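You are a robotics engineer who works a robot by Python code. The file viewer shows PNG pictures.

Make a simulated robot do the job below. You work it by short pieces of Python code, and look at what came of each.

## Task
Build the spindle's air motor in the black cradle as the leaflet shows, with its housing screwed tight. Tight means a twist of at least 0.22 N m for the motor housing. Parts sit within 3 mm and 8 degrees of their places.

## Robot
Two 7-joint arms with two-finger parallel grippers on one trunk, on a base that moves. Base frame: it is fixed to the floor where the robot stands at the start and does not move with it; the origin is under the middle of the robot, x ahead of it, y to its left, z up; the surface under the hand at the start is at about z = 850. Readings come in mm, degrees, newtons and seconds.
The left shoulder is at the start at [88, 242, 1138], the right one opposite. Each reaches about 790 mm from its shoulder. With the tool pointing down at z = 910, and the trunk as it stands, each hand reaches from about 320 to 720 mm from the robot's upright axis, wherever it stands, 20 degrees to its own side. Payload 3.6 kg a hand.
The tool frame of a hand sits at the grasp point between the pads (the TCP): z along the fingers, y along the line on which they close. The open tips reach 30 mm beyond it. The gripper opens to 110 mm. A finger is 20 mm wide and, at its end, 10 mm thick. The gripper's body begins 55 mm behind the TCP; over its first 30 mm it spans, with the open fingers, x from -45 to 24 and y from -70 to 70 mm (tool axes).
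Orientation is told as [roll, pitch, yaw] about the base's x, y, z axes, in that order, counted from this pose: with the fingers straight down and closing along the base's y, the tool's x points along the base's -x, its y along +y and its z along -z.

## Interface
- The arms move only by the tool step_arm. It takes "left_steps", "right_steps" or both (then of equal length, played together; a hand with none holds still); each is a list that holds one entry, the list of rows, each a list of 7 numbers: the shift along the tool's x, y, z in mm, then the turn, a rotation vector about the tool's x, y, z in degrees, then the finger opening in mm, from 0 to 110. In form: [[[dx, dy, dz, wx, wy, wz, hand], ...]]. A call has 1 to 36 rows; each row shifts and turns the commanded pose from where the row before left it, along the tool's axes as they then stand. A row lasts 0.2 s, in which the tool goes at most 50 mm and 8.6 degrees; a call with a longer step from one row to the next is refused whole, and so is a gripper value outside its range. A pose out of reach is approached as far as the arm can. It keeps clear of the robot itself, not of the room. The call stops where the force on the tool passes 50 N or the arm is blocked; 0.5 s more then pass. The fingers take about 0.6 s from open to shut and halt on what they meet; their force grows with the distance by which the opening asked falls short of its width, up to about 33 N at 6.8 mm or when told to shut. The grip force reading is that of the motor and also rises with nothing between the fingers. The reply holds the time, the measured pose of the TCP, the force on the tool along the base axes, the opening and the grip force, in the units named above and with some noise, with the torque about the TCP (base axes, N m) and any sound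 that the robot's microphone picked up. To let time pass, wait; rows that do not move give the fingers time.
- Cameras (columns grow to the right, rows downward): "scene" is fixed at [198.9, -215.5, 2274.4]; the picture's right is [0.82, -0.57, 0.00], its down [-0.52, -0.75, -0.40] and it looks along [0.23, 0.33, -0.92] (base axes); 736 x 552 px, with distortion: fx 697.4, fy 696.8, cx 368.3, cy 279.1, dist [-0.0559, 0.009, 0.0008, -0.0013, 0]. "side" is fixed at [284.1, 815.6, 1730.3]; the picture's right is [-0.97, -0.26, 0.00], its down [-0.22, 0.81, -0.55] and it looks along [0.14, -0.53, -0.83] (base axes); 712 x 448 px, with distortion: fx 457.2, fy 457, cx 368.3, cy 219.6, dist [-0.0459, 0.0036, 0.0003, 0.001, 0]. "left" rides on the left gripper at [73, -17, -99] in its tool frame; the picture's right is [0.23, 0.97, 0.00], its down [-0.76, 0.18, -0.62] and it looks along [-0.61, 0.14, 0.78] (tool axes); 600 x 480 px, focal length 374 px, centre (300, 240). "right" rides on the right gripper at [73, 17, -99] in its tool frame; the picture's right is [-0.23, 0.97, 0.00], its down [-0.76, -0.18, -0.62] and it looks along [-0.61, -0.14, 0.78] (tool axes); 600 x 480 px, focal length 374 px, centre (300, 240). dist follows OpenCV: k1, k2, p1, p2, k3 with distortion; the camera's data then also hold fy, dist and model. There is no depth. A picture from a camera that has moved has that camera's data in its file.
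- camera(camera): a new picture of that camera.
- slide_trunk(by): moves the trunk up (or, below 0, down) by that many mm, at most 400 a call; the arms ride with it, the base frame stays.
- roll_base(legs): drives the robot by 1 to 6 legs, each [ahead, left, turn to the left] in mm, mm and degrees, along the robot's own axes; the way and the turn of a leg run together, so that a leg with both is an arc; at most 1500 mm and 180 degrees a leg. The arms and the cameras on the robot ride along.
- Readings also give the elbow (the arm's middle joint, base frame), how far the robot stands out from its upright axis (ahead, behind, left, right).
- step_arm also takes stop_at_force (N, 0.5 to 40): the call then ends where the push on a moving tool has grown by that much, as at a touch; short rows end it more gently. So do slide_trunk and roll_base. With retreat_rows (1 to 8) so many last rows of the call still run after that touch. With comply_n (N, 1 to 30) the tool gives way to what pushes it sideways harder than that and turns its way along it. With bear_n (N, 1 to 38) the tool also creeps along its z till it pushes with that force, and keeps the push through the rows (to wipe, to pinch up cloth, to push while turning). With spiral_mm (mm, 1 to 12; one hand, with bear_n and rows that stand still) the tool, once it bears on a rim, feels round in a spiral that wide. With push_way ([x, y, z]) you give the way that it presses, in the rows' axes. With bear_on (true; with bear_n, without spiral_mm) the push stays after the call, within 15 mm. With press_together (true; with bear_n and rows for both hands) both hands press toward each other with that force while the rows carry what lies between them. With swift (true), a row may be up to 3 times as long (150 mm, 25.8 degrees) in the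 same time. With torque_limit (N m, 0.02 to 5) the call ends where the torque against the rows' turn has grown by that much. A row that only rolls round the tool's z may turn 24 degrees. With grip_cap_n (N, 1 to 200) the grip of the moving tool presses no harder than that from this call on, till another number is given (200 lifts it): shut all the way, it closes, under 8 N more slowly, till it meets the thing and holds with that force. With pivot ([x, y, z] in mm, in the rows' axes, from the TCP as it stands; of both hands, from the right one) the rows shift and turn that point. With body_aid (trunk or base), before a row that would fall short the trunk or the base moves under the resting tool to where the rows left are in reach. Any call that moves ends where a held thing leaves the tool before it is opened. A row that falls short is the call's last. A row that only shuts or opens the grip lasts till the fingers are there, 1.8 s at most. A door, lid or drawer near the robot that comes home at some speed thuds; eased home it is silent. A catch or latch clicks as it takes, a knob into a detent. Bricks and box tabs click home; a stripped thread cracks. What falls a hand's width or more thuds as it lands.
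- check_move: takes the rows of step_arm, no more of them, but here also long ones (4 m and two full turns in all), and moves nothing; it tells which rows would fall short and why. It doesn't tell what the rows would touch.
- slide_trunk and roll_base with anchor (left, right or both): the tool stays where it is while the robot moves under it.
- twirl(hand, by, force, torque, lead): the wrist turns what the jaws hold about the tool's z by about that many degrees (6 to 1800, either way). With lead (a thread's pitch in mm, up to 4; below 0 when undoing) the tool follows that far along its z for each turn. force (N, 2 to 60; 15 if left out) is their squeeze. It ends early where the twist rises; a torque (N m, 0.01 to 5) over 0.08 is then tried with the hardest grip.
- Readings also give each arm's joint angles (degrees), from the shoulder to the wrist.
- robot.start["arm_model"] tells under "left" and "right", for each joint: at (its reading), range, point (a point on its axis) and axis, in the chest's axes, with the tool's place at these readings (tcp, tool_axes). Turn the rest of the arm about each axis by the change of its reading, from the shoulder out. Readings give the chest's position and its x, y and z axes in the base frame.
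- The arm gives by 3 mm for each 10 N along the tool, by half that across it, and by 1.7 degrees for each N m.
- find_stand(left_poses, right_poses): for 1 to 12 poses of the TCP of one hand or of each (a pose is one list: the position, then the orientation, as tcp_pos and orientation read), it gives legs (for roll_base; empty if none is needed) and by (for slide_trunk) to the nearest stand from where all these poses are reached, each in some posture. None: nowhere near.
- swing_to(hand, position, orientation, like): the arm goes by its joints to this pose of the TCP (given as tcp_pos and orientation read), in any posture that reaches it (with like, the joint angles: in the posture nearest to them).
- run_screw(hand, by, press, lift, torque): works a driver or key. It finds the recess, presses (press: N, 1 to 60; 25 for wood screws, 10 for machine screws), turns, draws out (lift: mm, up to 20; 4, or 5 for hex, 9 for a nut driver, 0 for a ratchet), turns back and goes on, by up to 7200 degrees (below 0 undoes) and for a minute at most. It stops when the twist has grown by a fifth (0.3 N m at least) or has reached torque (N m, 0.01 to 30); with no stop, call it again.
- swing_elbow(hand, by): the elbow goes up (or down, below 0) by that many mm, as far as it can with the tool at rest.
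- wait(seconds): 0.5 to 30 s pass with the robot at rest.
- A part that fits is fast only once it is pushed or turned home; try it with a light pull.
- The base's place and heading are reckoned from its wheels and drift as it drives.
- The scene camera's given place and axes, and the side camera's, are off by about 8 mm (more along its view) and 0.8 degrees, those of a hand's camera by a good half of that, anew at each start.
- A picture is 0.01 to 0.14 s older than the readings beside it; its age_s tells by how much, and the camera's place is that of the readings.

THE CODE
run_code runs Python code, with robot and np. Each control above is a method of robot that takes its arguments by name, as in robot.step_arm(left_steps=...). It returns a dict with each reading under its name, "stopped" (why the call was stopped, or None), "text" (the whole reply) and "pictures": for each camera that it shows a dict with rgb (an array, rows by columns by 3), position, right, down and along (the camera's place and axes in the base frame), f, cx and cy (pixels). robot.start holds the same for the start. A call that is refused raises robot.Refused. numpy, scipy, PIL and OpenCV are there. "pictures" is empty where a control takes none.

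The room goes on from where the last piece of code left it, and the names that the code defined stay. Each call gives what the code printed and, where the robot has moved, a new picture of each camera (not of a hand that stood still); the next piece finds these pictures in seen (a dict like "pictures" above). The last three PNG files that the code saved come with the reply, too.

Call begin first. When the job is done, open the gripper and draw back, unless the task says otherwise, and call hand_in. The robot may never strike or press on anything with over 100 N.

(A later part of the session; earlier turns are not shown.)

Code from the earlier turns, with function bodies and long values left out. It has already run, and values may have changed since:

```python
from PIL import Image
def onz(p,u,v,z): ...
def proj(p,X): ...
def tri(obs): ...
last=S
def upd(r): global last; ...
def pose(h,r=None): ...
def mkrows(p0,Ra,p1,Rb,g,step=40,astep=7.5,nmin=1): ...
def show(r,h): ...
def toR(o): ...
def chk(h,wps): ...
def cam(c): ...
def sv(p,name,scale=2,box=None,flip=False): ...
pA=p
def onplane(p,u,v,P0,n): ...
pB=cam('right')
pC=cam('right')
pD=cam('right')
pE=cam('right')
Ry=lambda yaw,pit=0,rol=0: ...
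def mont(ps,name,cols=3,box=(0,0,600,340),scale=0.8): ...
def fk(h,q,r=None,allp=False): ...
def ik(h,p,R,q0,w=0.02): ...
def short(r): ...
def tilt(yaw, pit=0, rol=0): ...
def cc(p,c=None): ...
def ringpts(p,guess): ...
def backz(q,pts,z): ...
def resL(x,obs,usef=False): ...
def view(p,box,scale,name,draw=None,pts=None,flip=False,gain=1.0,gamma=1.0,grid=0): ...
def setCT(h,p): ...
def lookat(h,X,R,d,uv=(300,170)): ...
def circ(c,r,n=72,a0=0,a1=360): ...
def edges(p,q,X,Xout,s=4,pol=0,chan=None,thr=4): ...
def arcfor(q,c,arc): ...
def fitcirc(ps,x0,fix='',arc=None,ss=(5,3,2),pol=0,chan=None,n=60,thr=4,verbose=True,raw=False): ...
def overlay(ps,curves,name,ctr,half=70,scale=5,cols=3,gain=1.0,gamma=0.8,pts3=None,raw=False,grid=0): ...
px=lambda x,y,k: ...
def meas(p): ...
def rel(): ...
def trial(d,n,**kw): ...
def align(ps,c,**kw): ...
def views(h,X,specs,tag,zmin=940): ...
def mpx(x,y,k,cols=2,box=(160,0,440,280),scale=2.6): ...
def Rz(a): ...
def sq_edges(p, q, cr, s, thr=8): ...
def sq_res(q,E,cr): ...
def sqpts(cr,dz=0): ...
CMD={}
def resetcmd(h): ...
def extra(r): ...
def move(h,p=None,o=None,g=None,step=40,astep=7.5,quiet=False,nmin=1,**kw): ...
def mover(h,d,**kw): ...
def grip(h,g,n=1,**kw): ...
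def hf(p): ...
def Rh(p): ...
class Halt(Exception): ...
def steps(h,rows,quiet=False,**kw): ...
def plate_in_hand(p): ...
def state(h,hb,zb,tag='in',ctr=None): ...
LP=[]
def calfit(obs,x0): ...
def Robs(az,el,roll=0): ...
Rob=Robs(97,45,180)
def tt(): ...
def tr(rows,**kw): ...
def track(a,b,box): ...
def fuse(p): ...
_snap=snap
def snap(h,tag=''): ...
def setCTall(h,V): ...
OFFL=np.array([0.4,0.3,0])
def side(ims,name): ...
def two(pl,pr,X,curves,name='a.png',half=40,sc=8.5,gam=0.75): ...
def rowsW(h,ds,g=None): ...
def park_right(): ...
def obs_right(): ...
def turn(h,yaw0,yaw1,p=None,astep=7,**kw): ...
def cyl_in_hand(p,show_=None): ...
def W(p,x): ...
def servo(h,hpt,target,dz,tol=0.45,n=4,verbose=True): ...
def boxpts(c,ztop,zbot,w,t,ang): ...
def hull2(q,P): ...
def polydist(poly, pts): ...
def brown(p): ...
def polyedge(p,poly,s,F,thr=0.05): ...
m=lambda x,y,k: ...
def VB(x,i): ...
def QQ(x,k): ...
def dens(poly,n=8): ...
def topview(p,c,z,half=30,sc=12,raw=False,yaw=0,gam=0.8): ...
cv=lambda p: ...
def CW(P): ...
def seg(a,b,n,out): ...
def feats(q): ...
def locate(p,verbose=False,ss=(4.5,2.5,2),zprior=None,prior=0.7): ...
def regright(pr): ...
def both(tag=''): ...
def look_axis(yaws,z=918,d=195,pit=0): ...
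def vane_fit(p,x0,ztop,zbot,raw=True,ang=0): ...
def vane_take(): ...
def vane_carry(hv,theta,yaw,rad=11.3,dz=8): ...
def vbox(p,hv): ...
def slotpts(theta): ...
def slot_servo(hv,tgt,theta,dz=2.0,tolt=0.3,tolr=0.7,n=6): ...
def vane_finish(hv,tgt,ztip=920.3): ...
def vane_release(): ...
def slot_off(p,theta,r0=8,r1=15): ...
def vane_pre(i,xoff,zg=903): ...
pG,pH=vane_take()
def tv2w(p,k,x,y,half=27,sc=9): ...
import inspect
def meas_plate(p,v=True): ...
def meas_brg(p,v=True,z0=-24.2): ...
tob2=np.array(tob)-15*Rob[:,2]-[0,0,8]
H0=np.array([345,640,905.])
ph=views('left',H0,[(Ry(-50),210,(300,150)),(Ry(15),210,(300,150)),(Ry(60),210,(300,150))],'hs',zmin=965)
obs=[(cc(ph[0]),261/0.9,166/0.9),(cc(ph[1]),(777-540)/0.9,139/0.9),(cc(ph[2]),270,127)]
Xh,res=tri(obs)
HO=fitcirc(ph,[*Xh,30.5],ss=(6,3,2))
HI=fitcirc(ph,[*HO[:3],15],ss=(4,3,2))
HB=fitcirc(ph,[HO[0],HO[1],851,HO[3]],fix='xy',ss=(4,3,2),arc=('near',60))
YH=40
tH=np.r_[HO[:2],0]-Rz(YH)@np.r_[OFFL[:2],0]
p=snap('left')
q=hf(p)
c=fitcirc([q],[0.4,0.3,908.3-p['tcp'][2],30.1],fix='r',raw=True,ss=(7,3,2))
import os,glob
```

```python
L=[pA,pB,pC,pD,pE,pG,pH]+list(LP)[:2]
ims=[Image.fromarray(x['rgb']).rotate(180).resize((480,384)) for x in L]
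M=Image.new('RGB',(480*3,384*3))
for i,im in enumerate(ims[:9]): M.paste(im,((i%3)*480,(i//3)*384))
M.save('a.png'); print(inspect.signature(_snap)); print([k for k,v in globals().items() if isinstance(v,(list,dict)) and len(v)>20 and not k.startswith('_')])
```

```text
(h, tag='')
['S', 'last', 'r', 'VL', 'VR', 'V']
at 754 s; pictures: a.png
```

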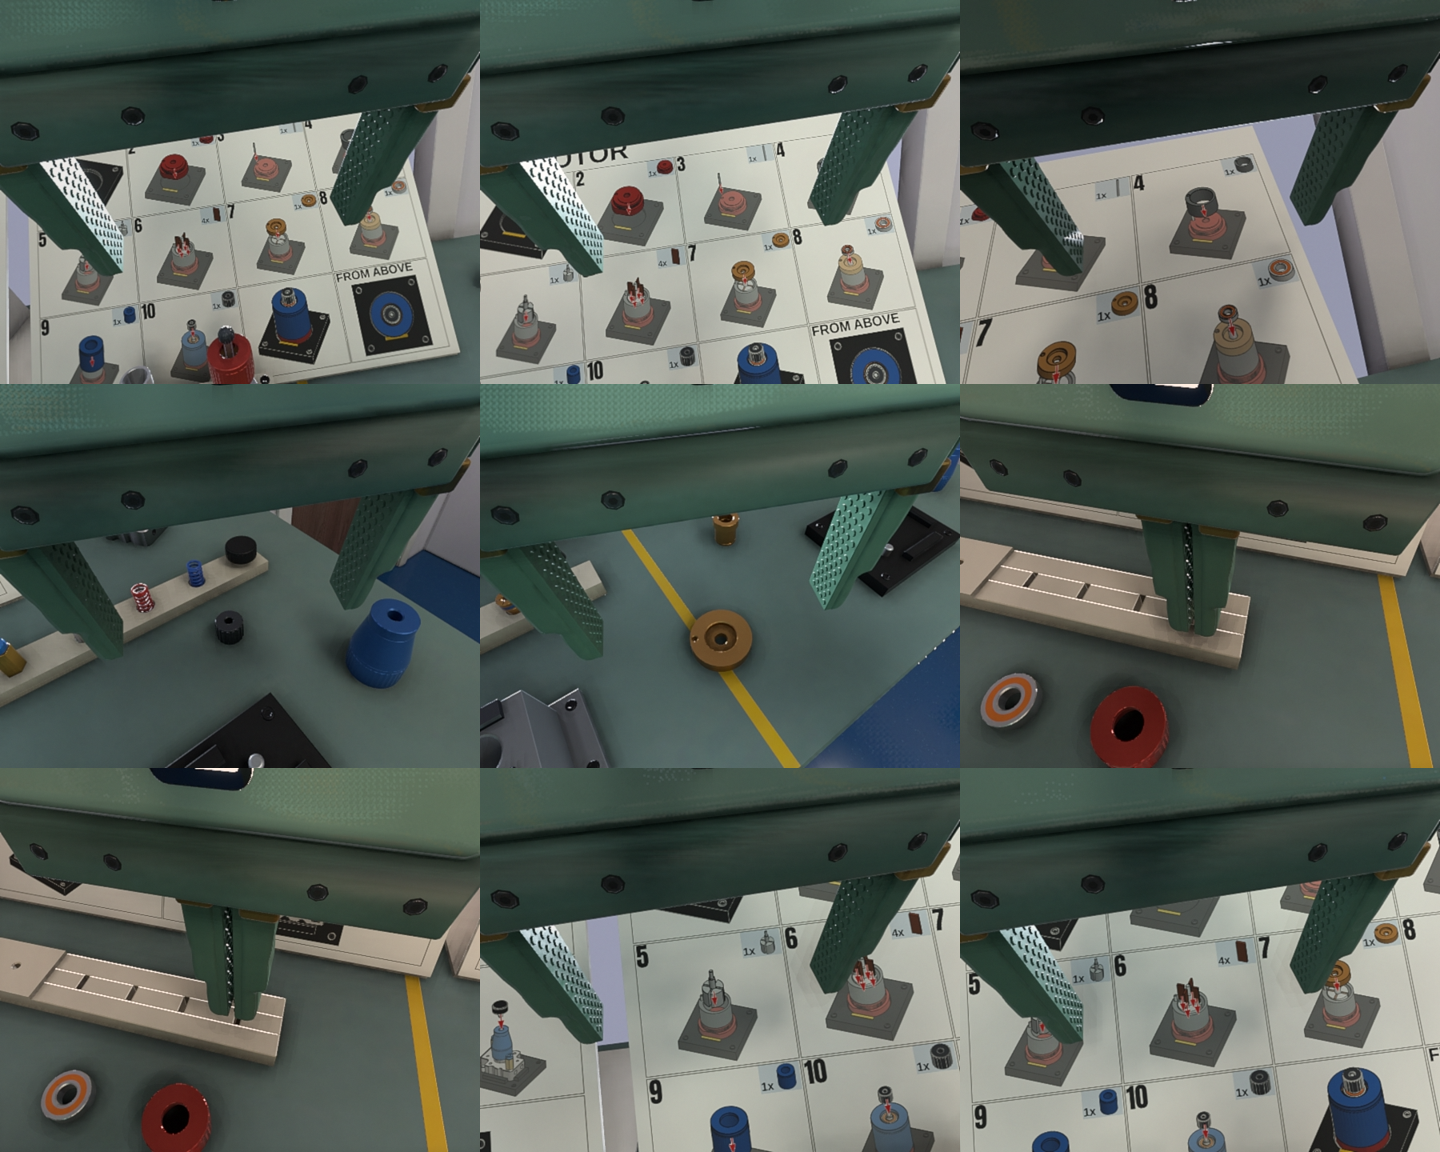

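```python
d=Rz(YH)@np.array([0.5,1.3,0])
r=mover('left',[d[0],d[1],-20],step=10,quiet=True)
r=move('left',[CMD['left'][0][0],CMD['left'][0][1],908],step=4,stop_at_force=4)
def meas_h(p,z0,v=True):
    q=hf(p)
    c=fitcirc([q],[0.4,0.3,z0,30.1],fix='r',raw=True,ss=(7,3,2),arc=('near',75),verbose=False)
    ci=fitcirc([q],[*c[:3],14.85],fix='r',raw=True,ss=(3,2),verbose=False)
    if v: print('housing in hand',c,ci)
    return c,ci
p=snap('left'); q=hf(p); print(p['tcp'])
c,ci=meas_h(p,908.6-p['tcp'][2])
cb=fitcirc([q],[c[0],c[1],c[2]-58.4,30.2],fix='zr',raw=True,ss=(3,2),arc=('near',55))
overlay([q],[circ(c,c[3]),circ(ci,ci[3]),circ(cb,cb[3])],'b.png',c-[0,0,15,0],half=130,scale=3.3,raw=True)
```

```text
left t=756.5 pos [357.4 624.9 908.2] ori [ 0.2  0.  40.2] F [-0.2 -0.1  1. ] M [ 0.    0.02 -0.01] w 80.3 gf 0.1 stop: None
[356.93 624.76 907.79]
housing in hand [ 1.01  0.31 -1.04 30.1 ] [-0.33 -0.22  1.64 14.85]
circle [  0.87   0.1  -59.44  30.2 ] n [60] mad 0.03
at 757 s; pictures: scene, left, side, b.png
```

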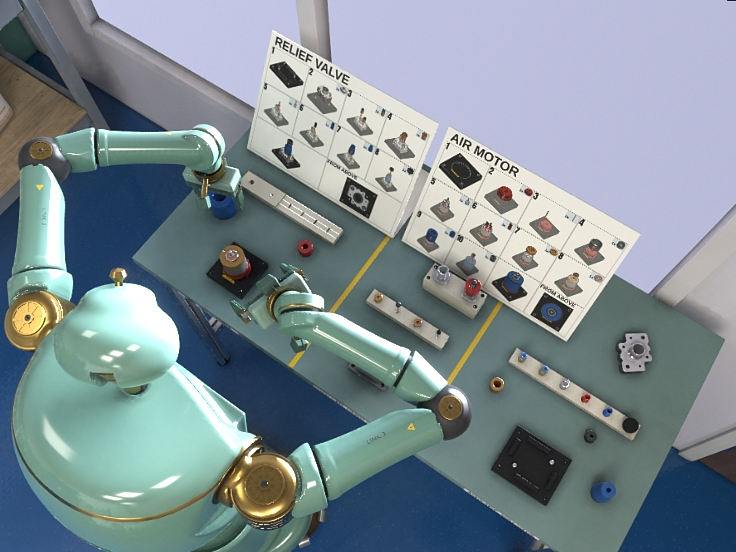

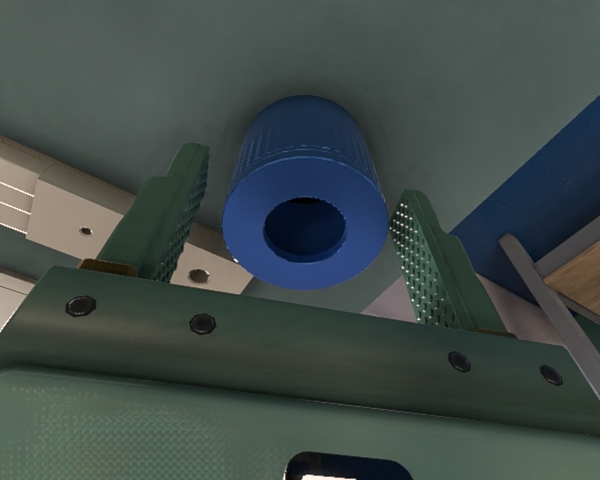

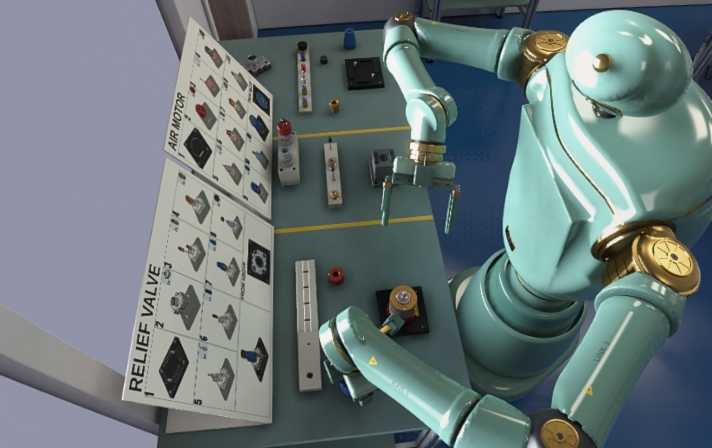

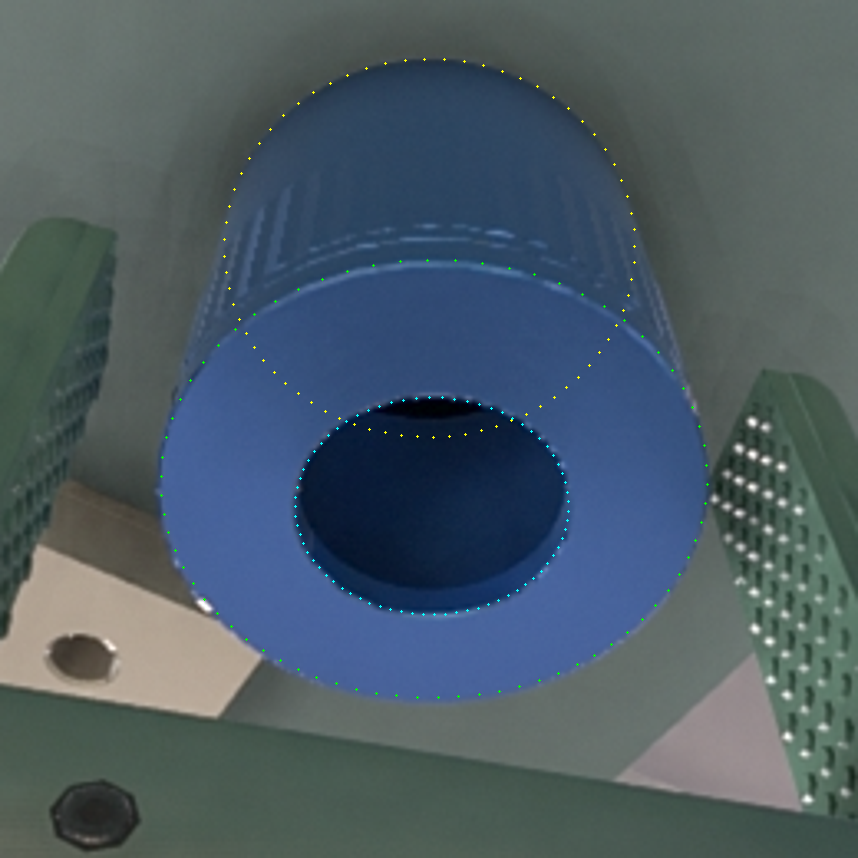

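```python
grip('left',66,quiet=True)
r=grip('left',0,n=2)
r=mover('left',[0,0,15],step=5)
r=upd(robot.wait(seconds=0.6)); print(r['left_mean force'])
def meas_h(p,z0=-0.3,v=True):
    q=hf(p)
    c=fitcirc([q],[0.6,0.3,z0,30.1],fix='r',raw=True,ss=(5,3,2),verbose=False)
    cb=fitcirc([q],[c[0],c[1],c[2]-58.6,30.2],fix='zr',raw=True,ss=(3,2),arc=('near',55),verbose=False)
    if v: print('housing in hand: top',c,'bottom',cb)
    return c,cb
p=snap('left'); q=hf(p); c,cb=meas_h(p)
overlay([q],[circ(c,c[3]),circ(cb,cb[3])],'b.png',c-[0,0,15,0],half=130,scale=3.3,raw=True)
```

```text
left t=759.3 pos [357.4 625.1 908.2] ori [-0.3  0.  40.2] F [-0.1  0.5 -0.2] M [0.04 0.04 0.01] w 59.4 gf 32.7 stop: None
left t=760.3 pos [357.9 623.2 922.8] ori [-0.3  0.  40.2] F [ 1.2  0.7 -1.7] M [ 0.03 -0.03 -0.01] w 59.4 gf 32.9 stop: None
[-0.28, -0.1, -1.06]
housing in hand: top [ 0.43  0.38  0.12 30.1 ] bottom [  0.52   0.29 -58.48  30.2 ]
at 761 s; pictures: scene, left, side, b.png
```

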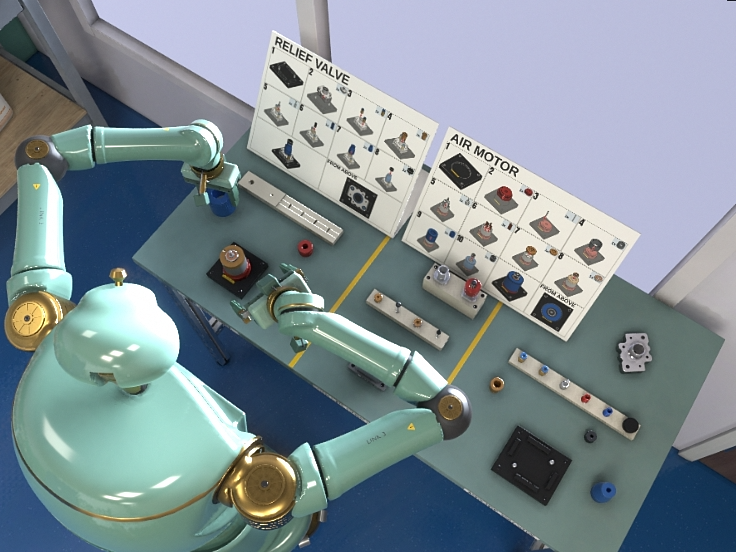

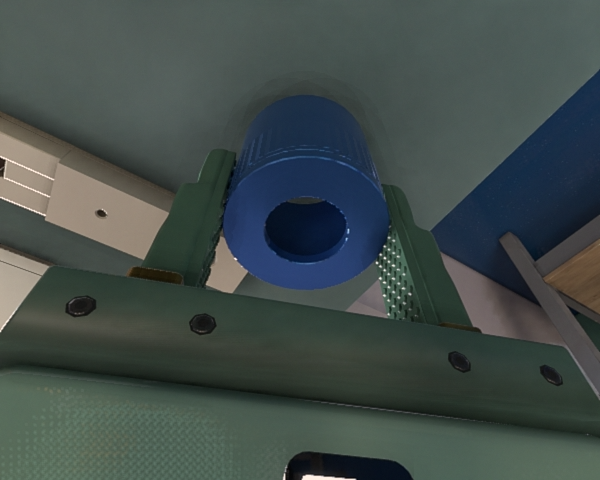

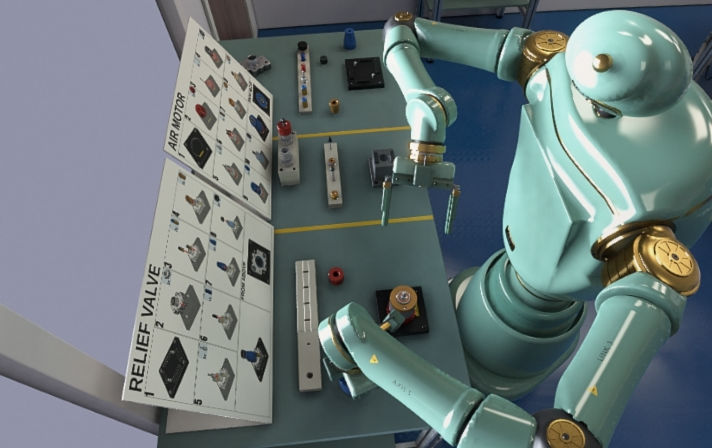

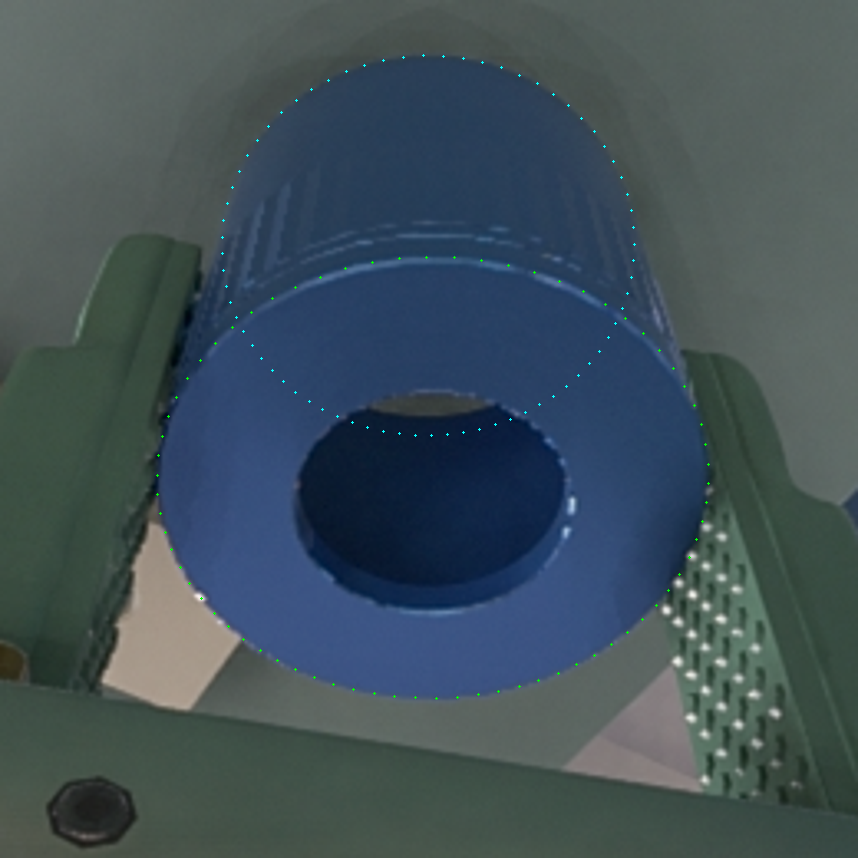

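```python
r=move('right',tob2-14*Rob[:,2]-[0,0,12],Rob,quiet=True)
r=mover('left',[0,0,1026-CMD['left'][0][2]],step=14,quiet=True)
hH=np.array([0.5,0.3,-58.5])
TH=np.array([305.4,467.9,930.3])
tg=TH-Rz(YH)@np.r_[hH[:2],0]
r=move('left',[tg[0],tg[1],1026],step=14)
r=mover('left',[0,0,-33],step=4,stop_at_force=3)
pl,pr=both(); pr=regright(pr)
c,cb=meas_h(pl); X=W(pl,hH); print(X, last['left_joint angles'])
two(pl,pr,X,[circ(X,30.2),circ(X+[0,0,58.6],30.1),circ(TH,25.46),circ([305.4,467.6,875.5],29.6)],half=110,sc=3.6)
```

```text
left t=767.0 pos [ 303.6  466.7 1025.9] ori [-0.3  0.  40.2] F [-0.4  0.6 -1.4] M [-0.02 -0.01  0.01] w 59.4 gf 33.0 stop: None
left t=769.1 pos [306.  465.3 993.4] ori [-0.3  0.1 40.2] F [-0.1 -0.4 -1.9] M [ 0.01  0.04 -0.02] w 59.4 gf 33.1 stop: None
locate off [-0.38  0.82 -0.1 ] {'s0': 9, 's1': 17, 's3': 9, 'yl': 0, 'yo': 1, 'yr': 0}
housing in hand: top [ 0.32  0.13  0.52 30.1 ] bottom [  0.38   0.26 -58.08  30.2 ]
[305.28 466.45 934.6 ] [126.6, 38.9, -110.7, 119.8, 132.6, -91.6, 121.3]
at 770 s; pictures: scene, right, left, side, a.png
```

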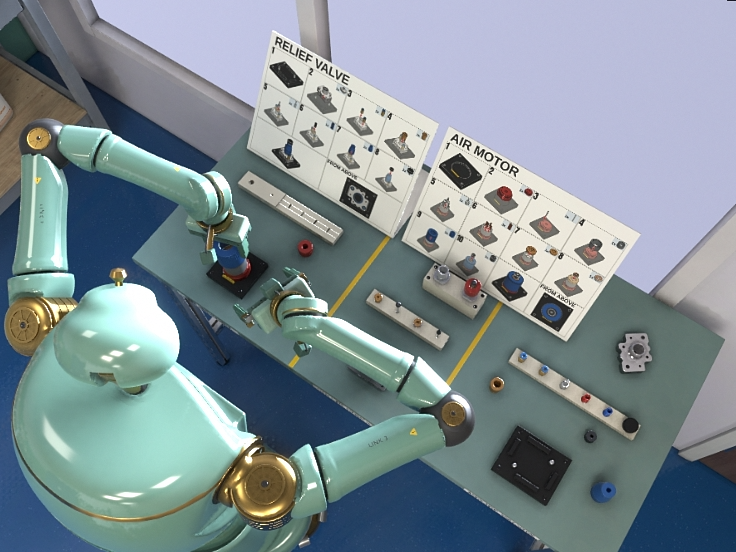

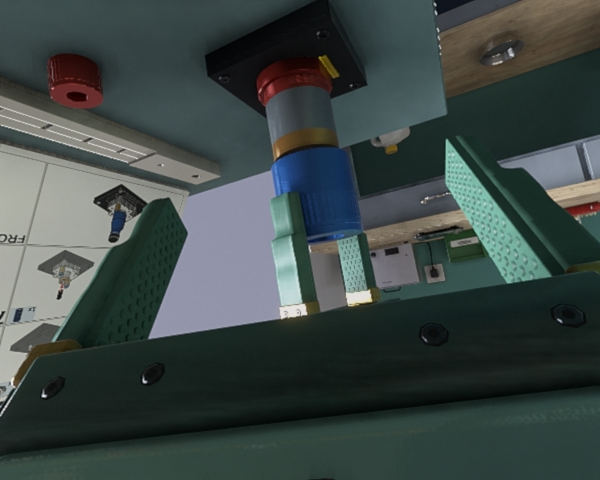

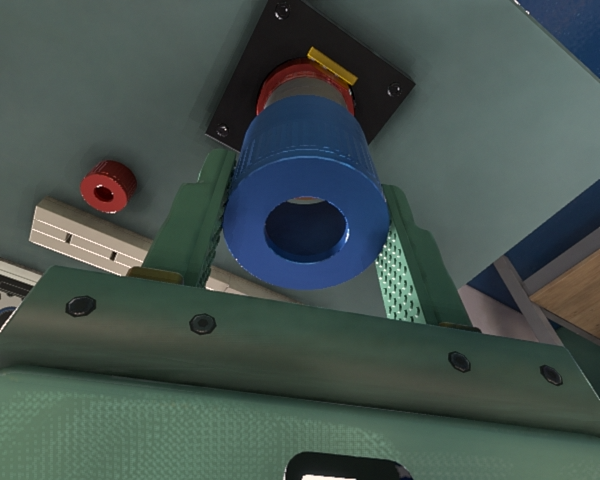

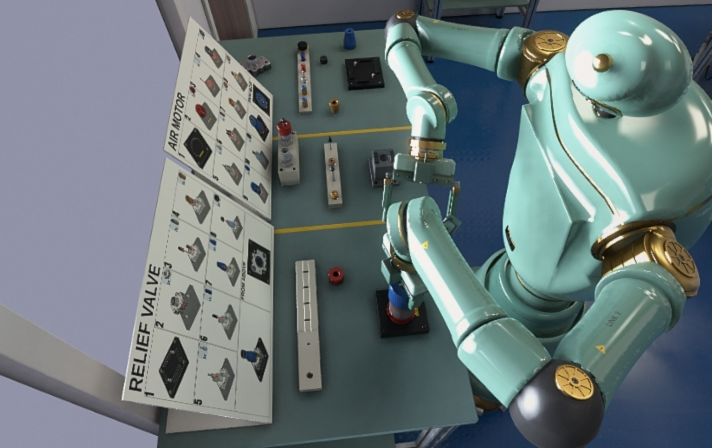

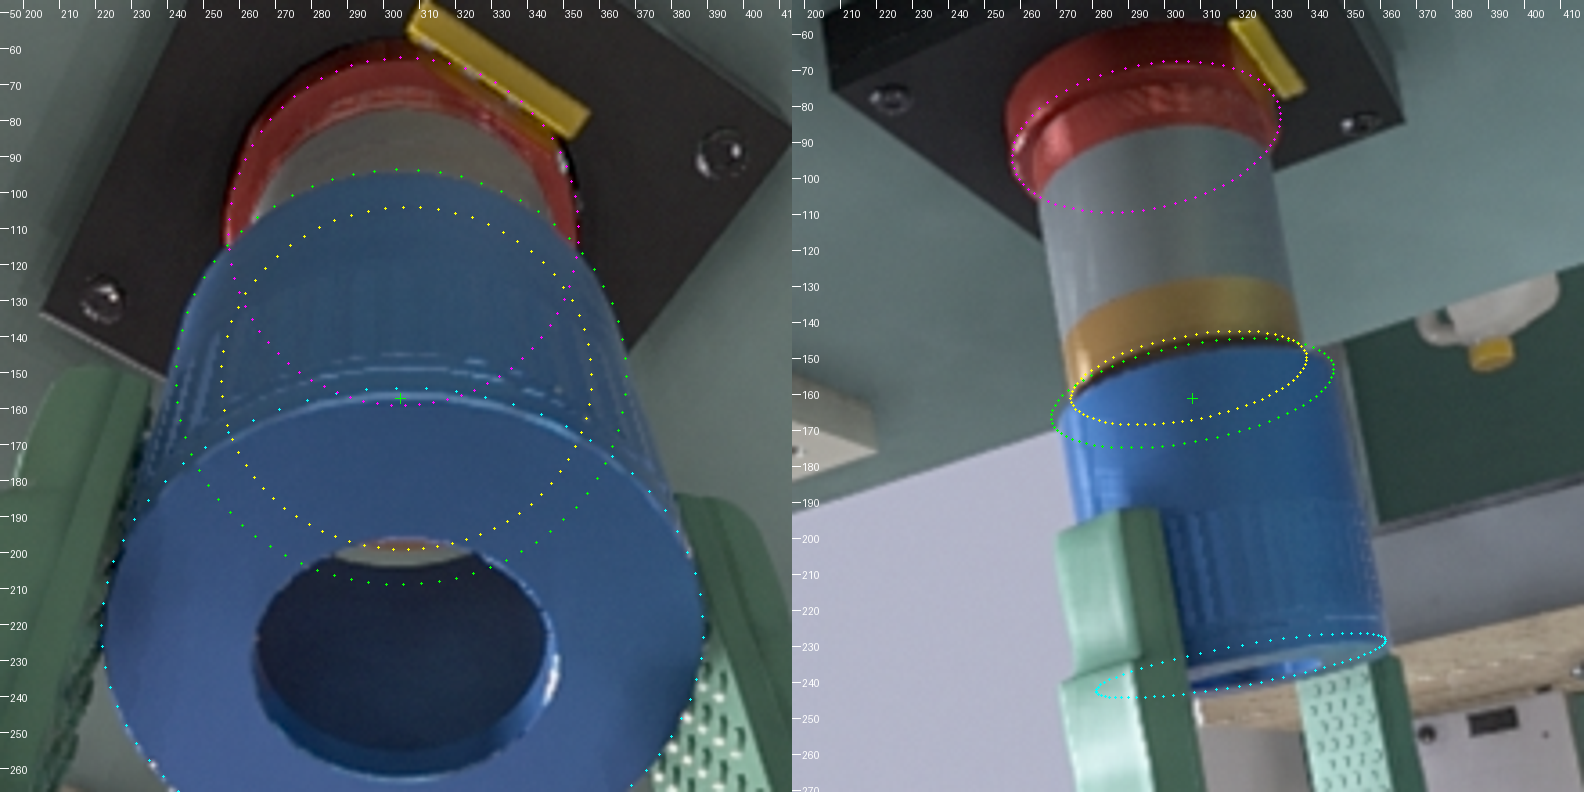

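```python
def rim(v=True):
    pl=locate(snap('left')); pr=dict(cam('right')); pr['tcp'],pr['R']=pose('right'); pr['hand']='right'; fuse(pr); pr=regright(pr)
    X=W(pl,hH)
    cr=fitcirc([pr],[*X,30.2],fix='yr',ss=(4,3,2),arc=('near',75),chan=(-1,0,1),pol=-1,verbose=False)
    cj=fitcirc([pl,pr],[*X,30.2],fix='r',ss=(4,3,2),arc=('near',70),chan=(-1,0,1),pol=-1,verbose=False)
    if v: print('left',X,'right',cr[:3],'joint',cj[:3],'F',last['left_mean force'])
    return pl,pr,X,cj
pl,pr,X,cj=rim()
e=0.5*(X+cj[:3])-TH
r=steps('left',rowsW('left',[(-e[0]/2,-e[1]/2,-0.5)]*2))
pl,pr,X,cj=rim()
two(pl,pr,X,[circ(cj,30.2),circ(TH,25.46),circ([305.4,467.6,875.5],29.6)],half=80,sc=5)
```

```text
left [305.28 466.5  934.57] right [304.22 466.5  936.  ] joint [305.3  466.31 936.04] F [-0.35, -0.04, -1.1]
left t=771.0 pos [304.6 469.6 991.4] ori [-0.3  0.1 40.2] F [ 0.3  0.7 -1.3] M [-0.03  0.01  0.01] w 59.4 gf 33.0 stop: None
left [304.74 469.32 933.07] right [304.22 469.32 934.05] joint [304.61 469.19 934.11] F [-0.33, 0.03, -1.26]
at 771 s; pictures: scene, side, a.png
```

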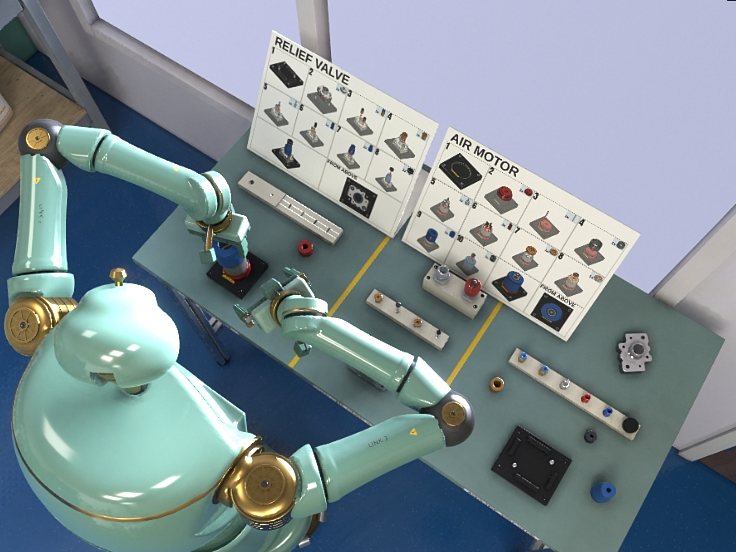

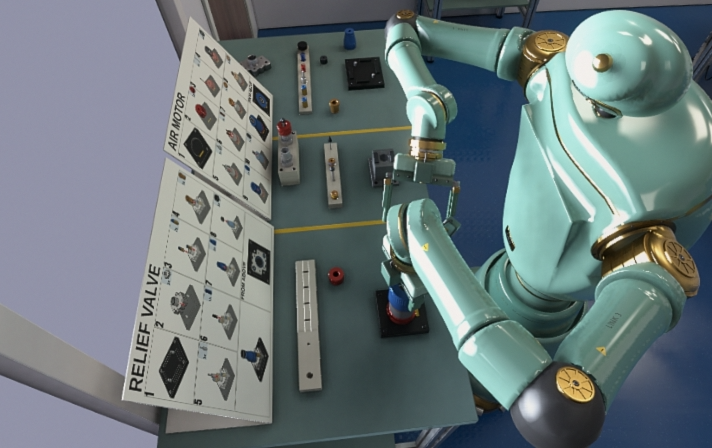

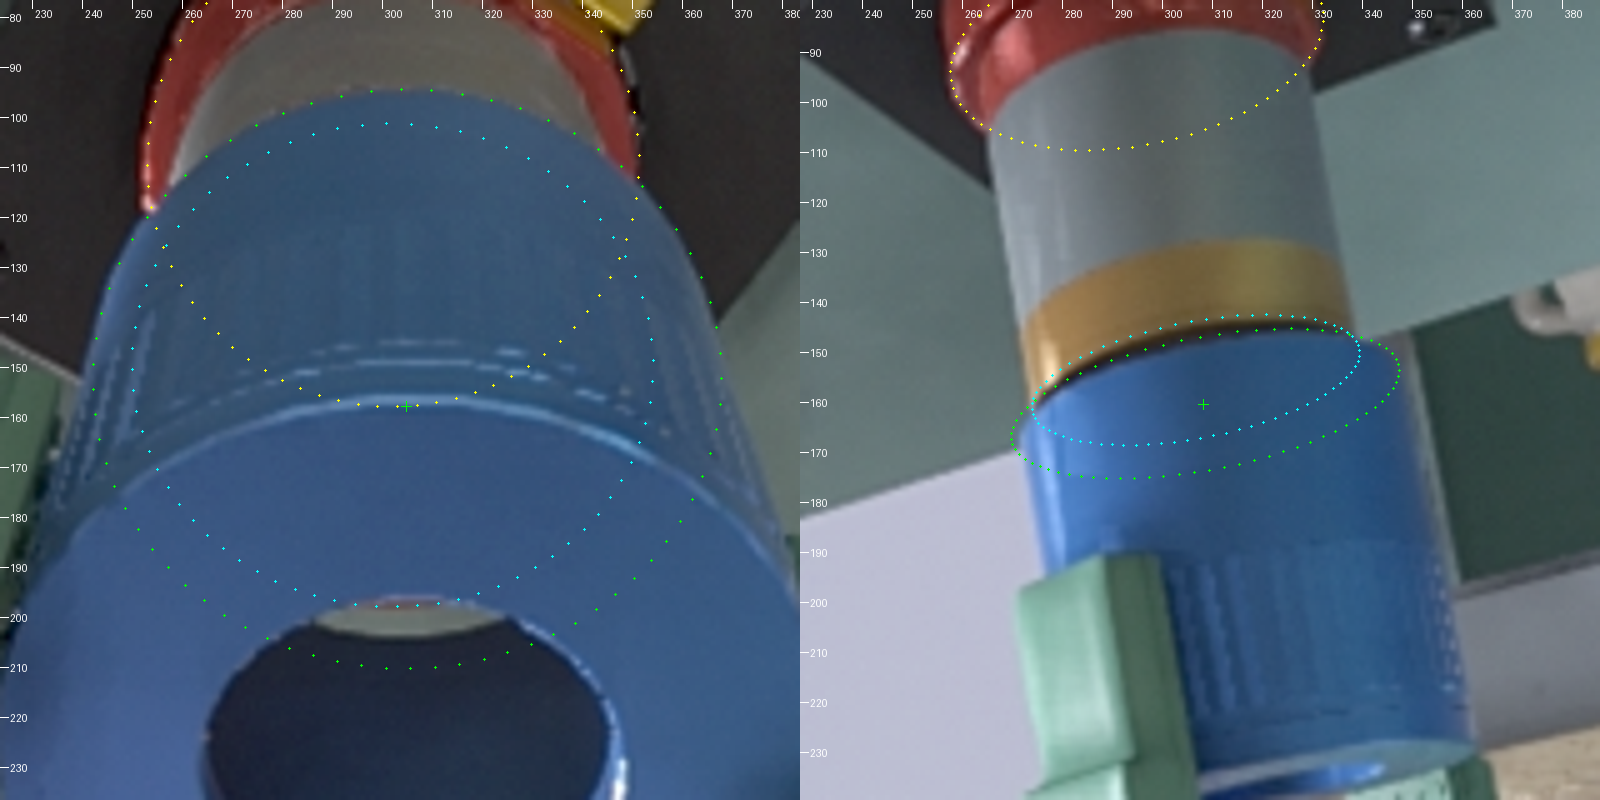

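```python
r=steps('left',rowsW('left',[(0.7,-0.8,-1.0)]+[(0,0,-1)]*9),stop_at_force=3)
r=upd(robot.wait(seconds=0.6))
pl,pr,X,cj=rim()
two(pl,pr,X,[circ(cj,30.2),circ([305.4,467.6,875.5],29.6)],half=80,sc=5)
```

```text
left t=773.4 pos [305.8 467.1 987.5] ori [-0.1 -0.3 40.2] F [-0.2  1.  -0.7] M [ 0.06 -0.03  0.01] w 59.4 gf 33.4 stop: stopped in row 7 (left hand): the force on the tool changed by as much as was asked; the commanded pose now lies on the row's line, as far along as the tool got
   >> stopped in row 7 (left hand): the force on the tool changed by as much as was asked; the commanded pose now lies on the row's line, as far along as the tool got
left [306.48 467.33 928.49] right [304.67 467.33 930.26] joint [305.4  467.09 930.33] F [0.24, 0.26, -0.71]
at 775 s; pictures: scene, left, side, a.png
```

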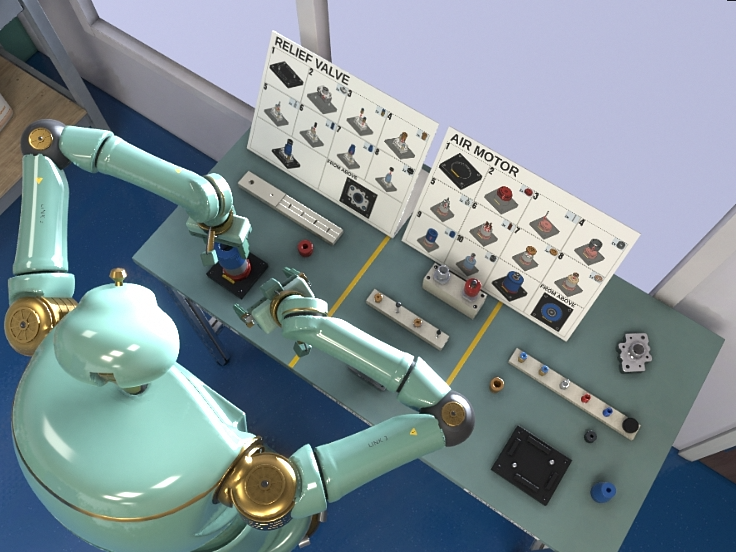

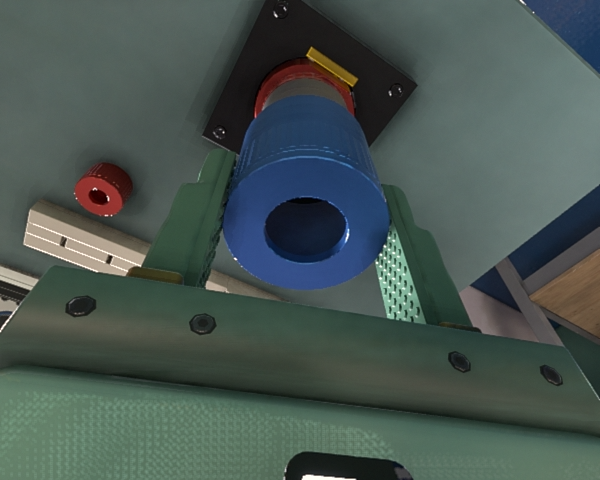

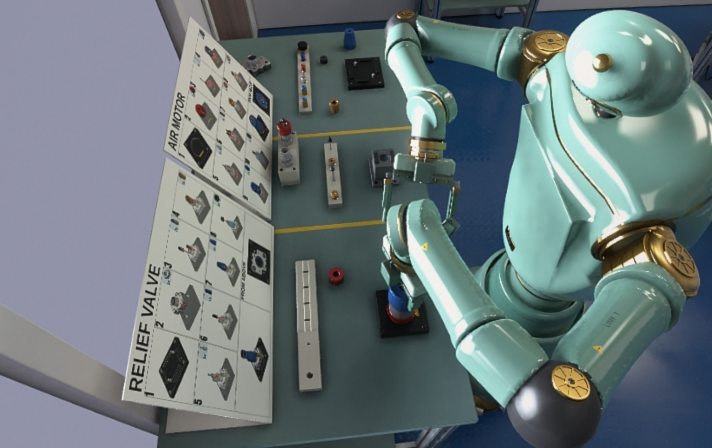

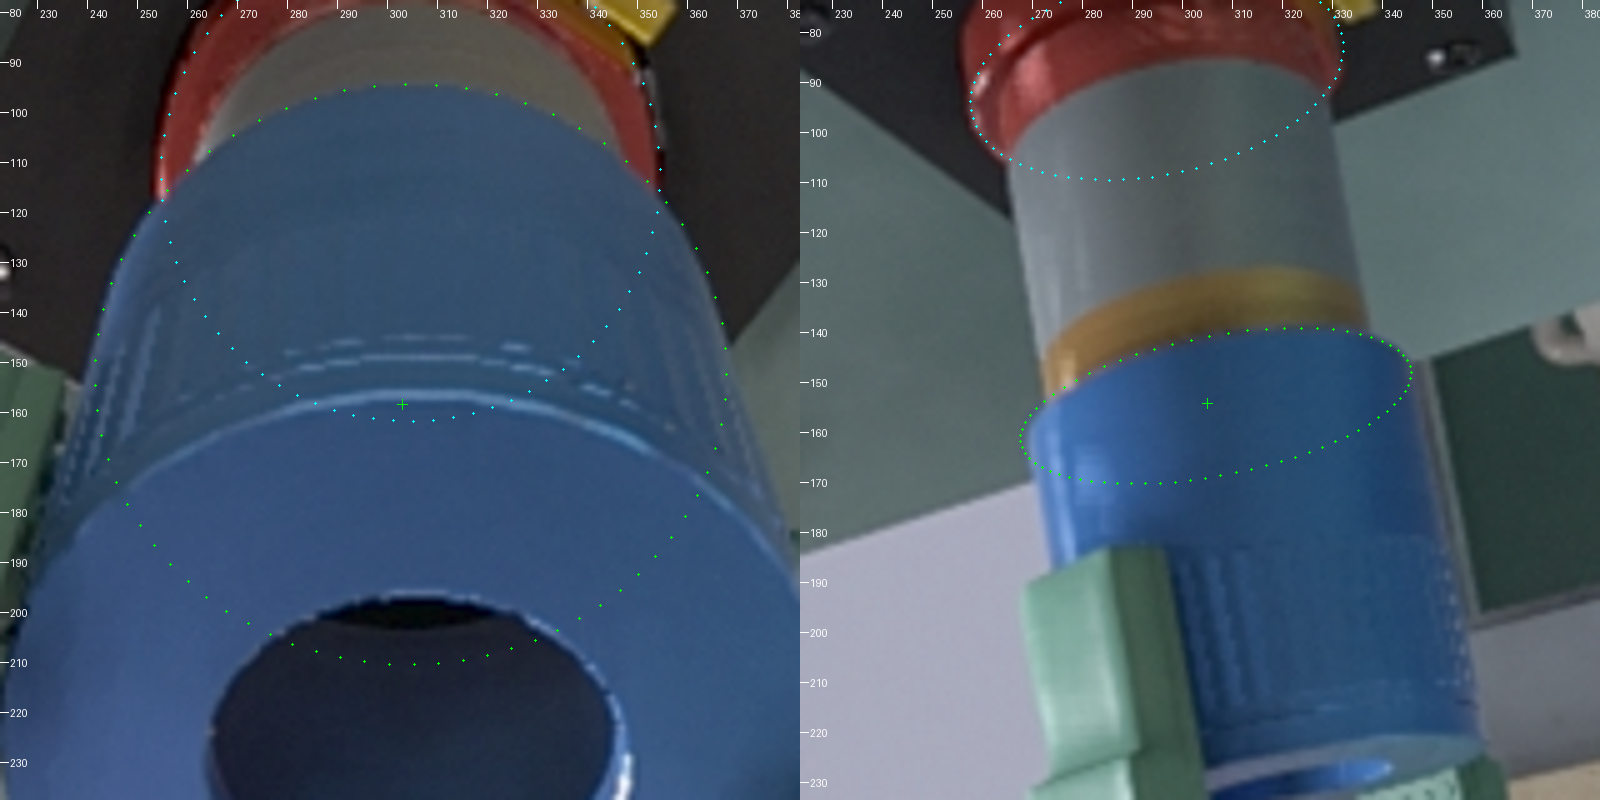

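```python
r=steps('left',rowsW('left',[(0,0.35,1.0),(0,0.35,0.3)]),quiet=True)
r=steps('left',rowsW('left',[(0,0,-1)]*9),stop_at_force=4)
r=upd(robot.wait(seconds=0.6))
pl,pr,X,cj=rim()
two(pl,pr,X,[circ(cj,30.2),circ([305.4,467.6,875.5],29.6)],half=80,sc=5)
```

```text
left t=777.2 pos [305.3 468.1 978.8] ori [-0.2 -0.2 40.2] F [ 0.4 -1.3 -1.9] M [-0.06 -0.02  0.  ] w 59.4 gf 33.0 stop: None
left [306.66 468.93 921.15] right [305.21 468.93 923.02] joint [305.8  468.39 923.16] F [0.49, -0.09, -1.36]
at 778 s; pictures: scene, left, side, a.png
```

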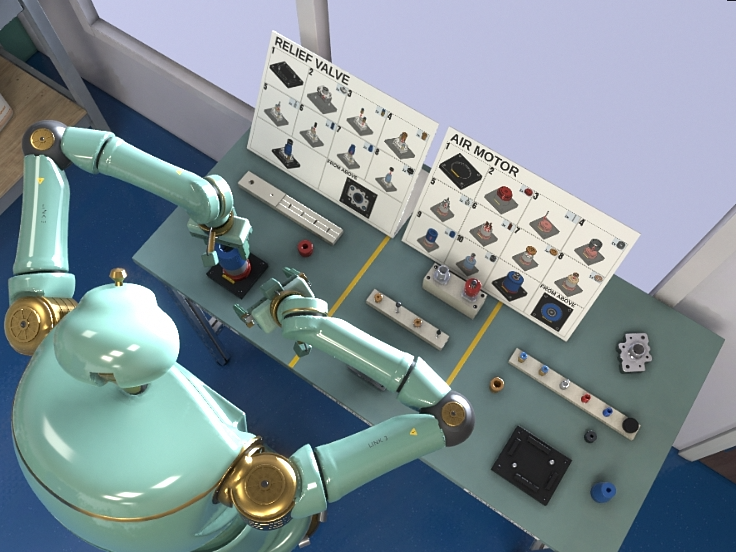

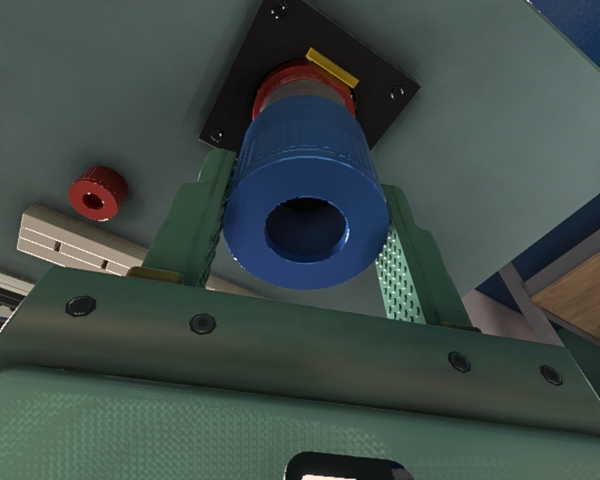

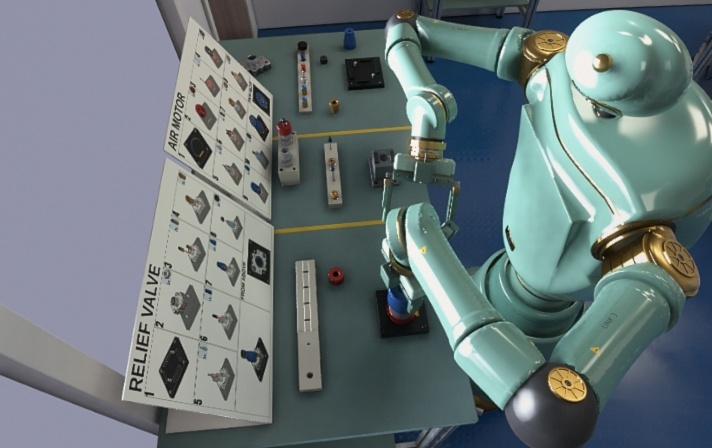

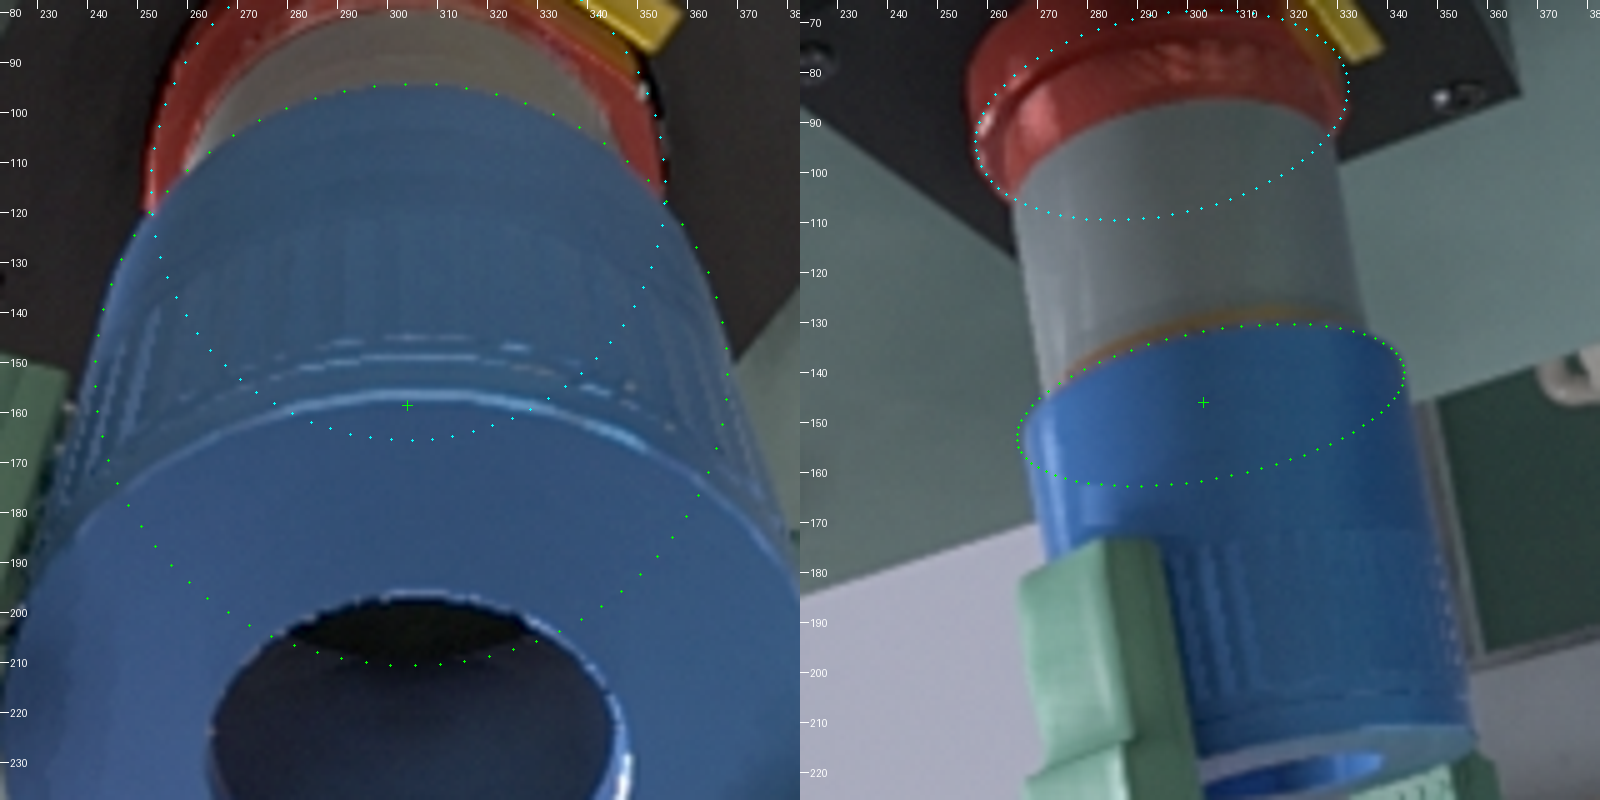

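```python
r=steps('left',rowsW('left',[(0,0,-1.4)]*36),stop_at_force=5)
r=upd(robot.wait(seconds=0.6))
pl,pr,X,cj=rim()
two(pl,pr,X,[circ(cj,30.2),circ([305.4,467.6,875.5],29.6)],half=80,sc=5)
```

```text
left t=779.9 pos [304.4 467.4 974.6] ori [-0.2 -0.3 40.2] F [ 1.5  0.8 -1.4] M [0.04 0.03 0.02] w 59.4 gf 32.7 stop: stopped in row 5 (left hand): the force on the tool changed by as much as was asked; the commanded pose now lies on the row's line, as far along as the tool got
   >> stopped in row 5 (left hand): the force on the tool changed by as much as was asked; the commanded pose now lies on the row's line, as far along as the tool got
left [304.57 467.14 915.82] right [304.59 467.14 918.05] joint [303.71 466.23 918.4 ] F [0.26, 0.98, -1.13]
at 781 s; pictures: scene, left, side, a.png
```

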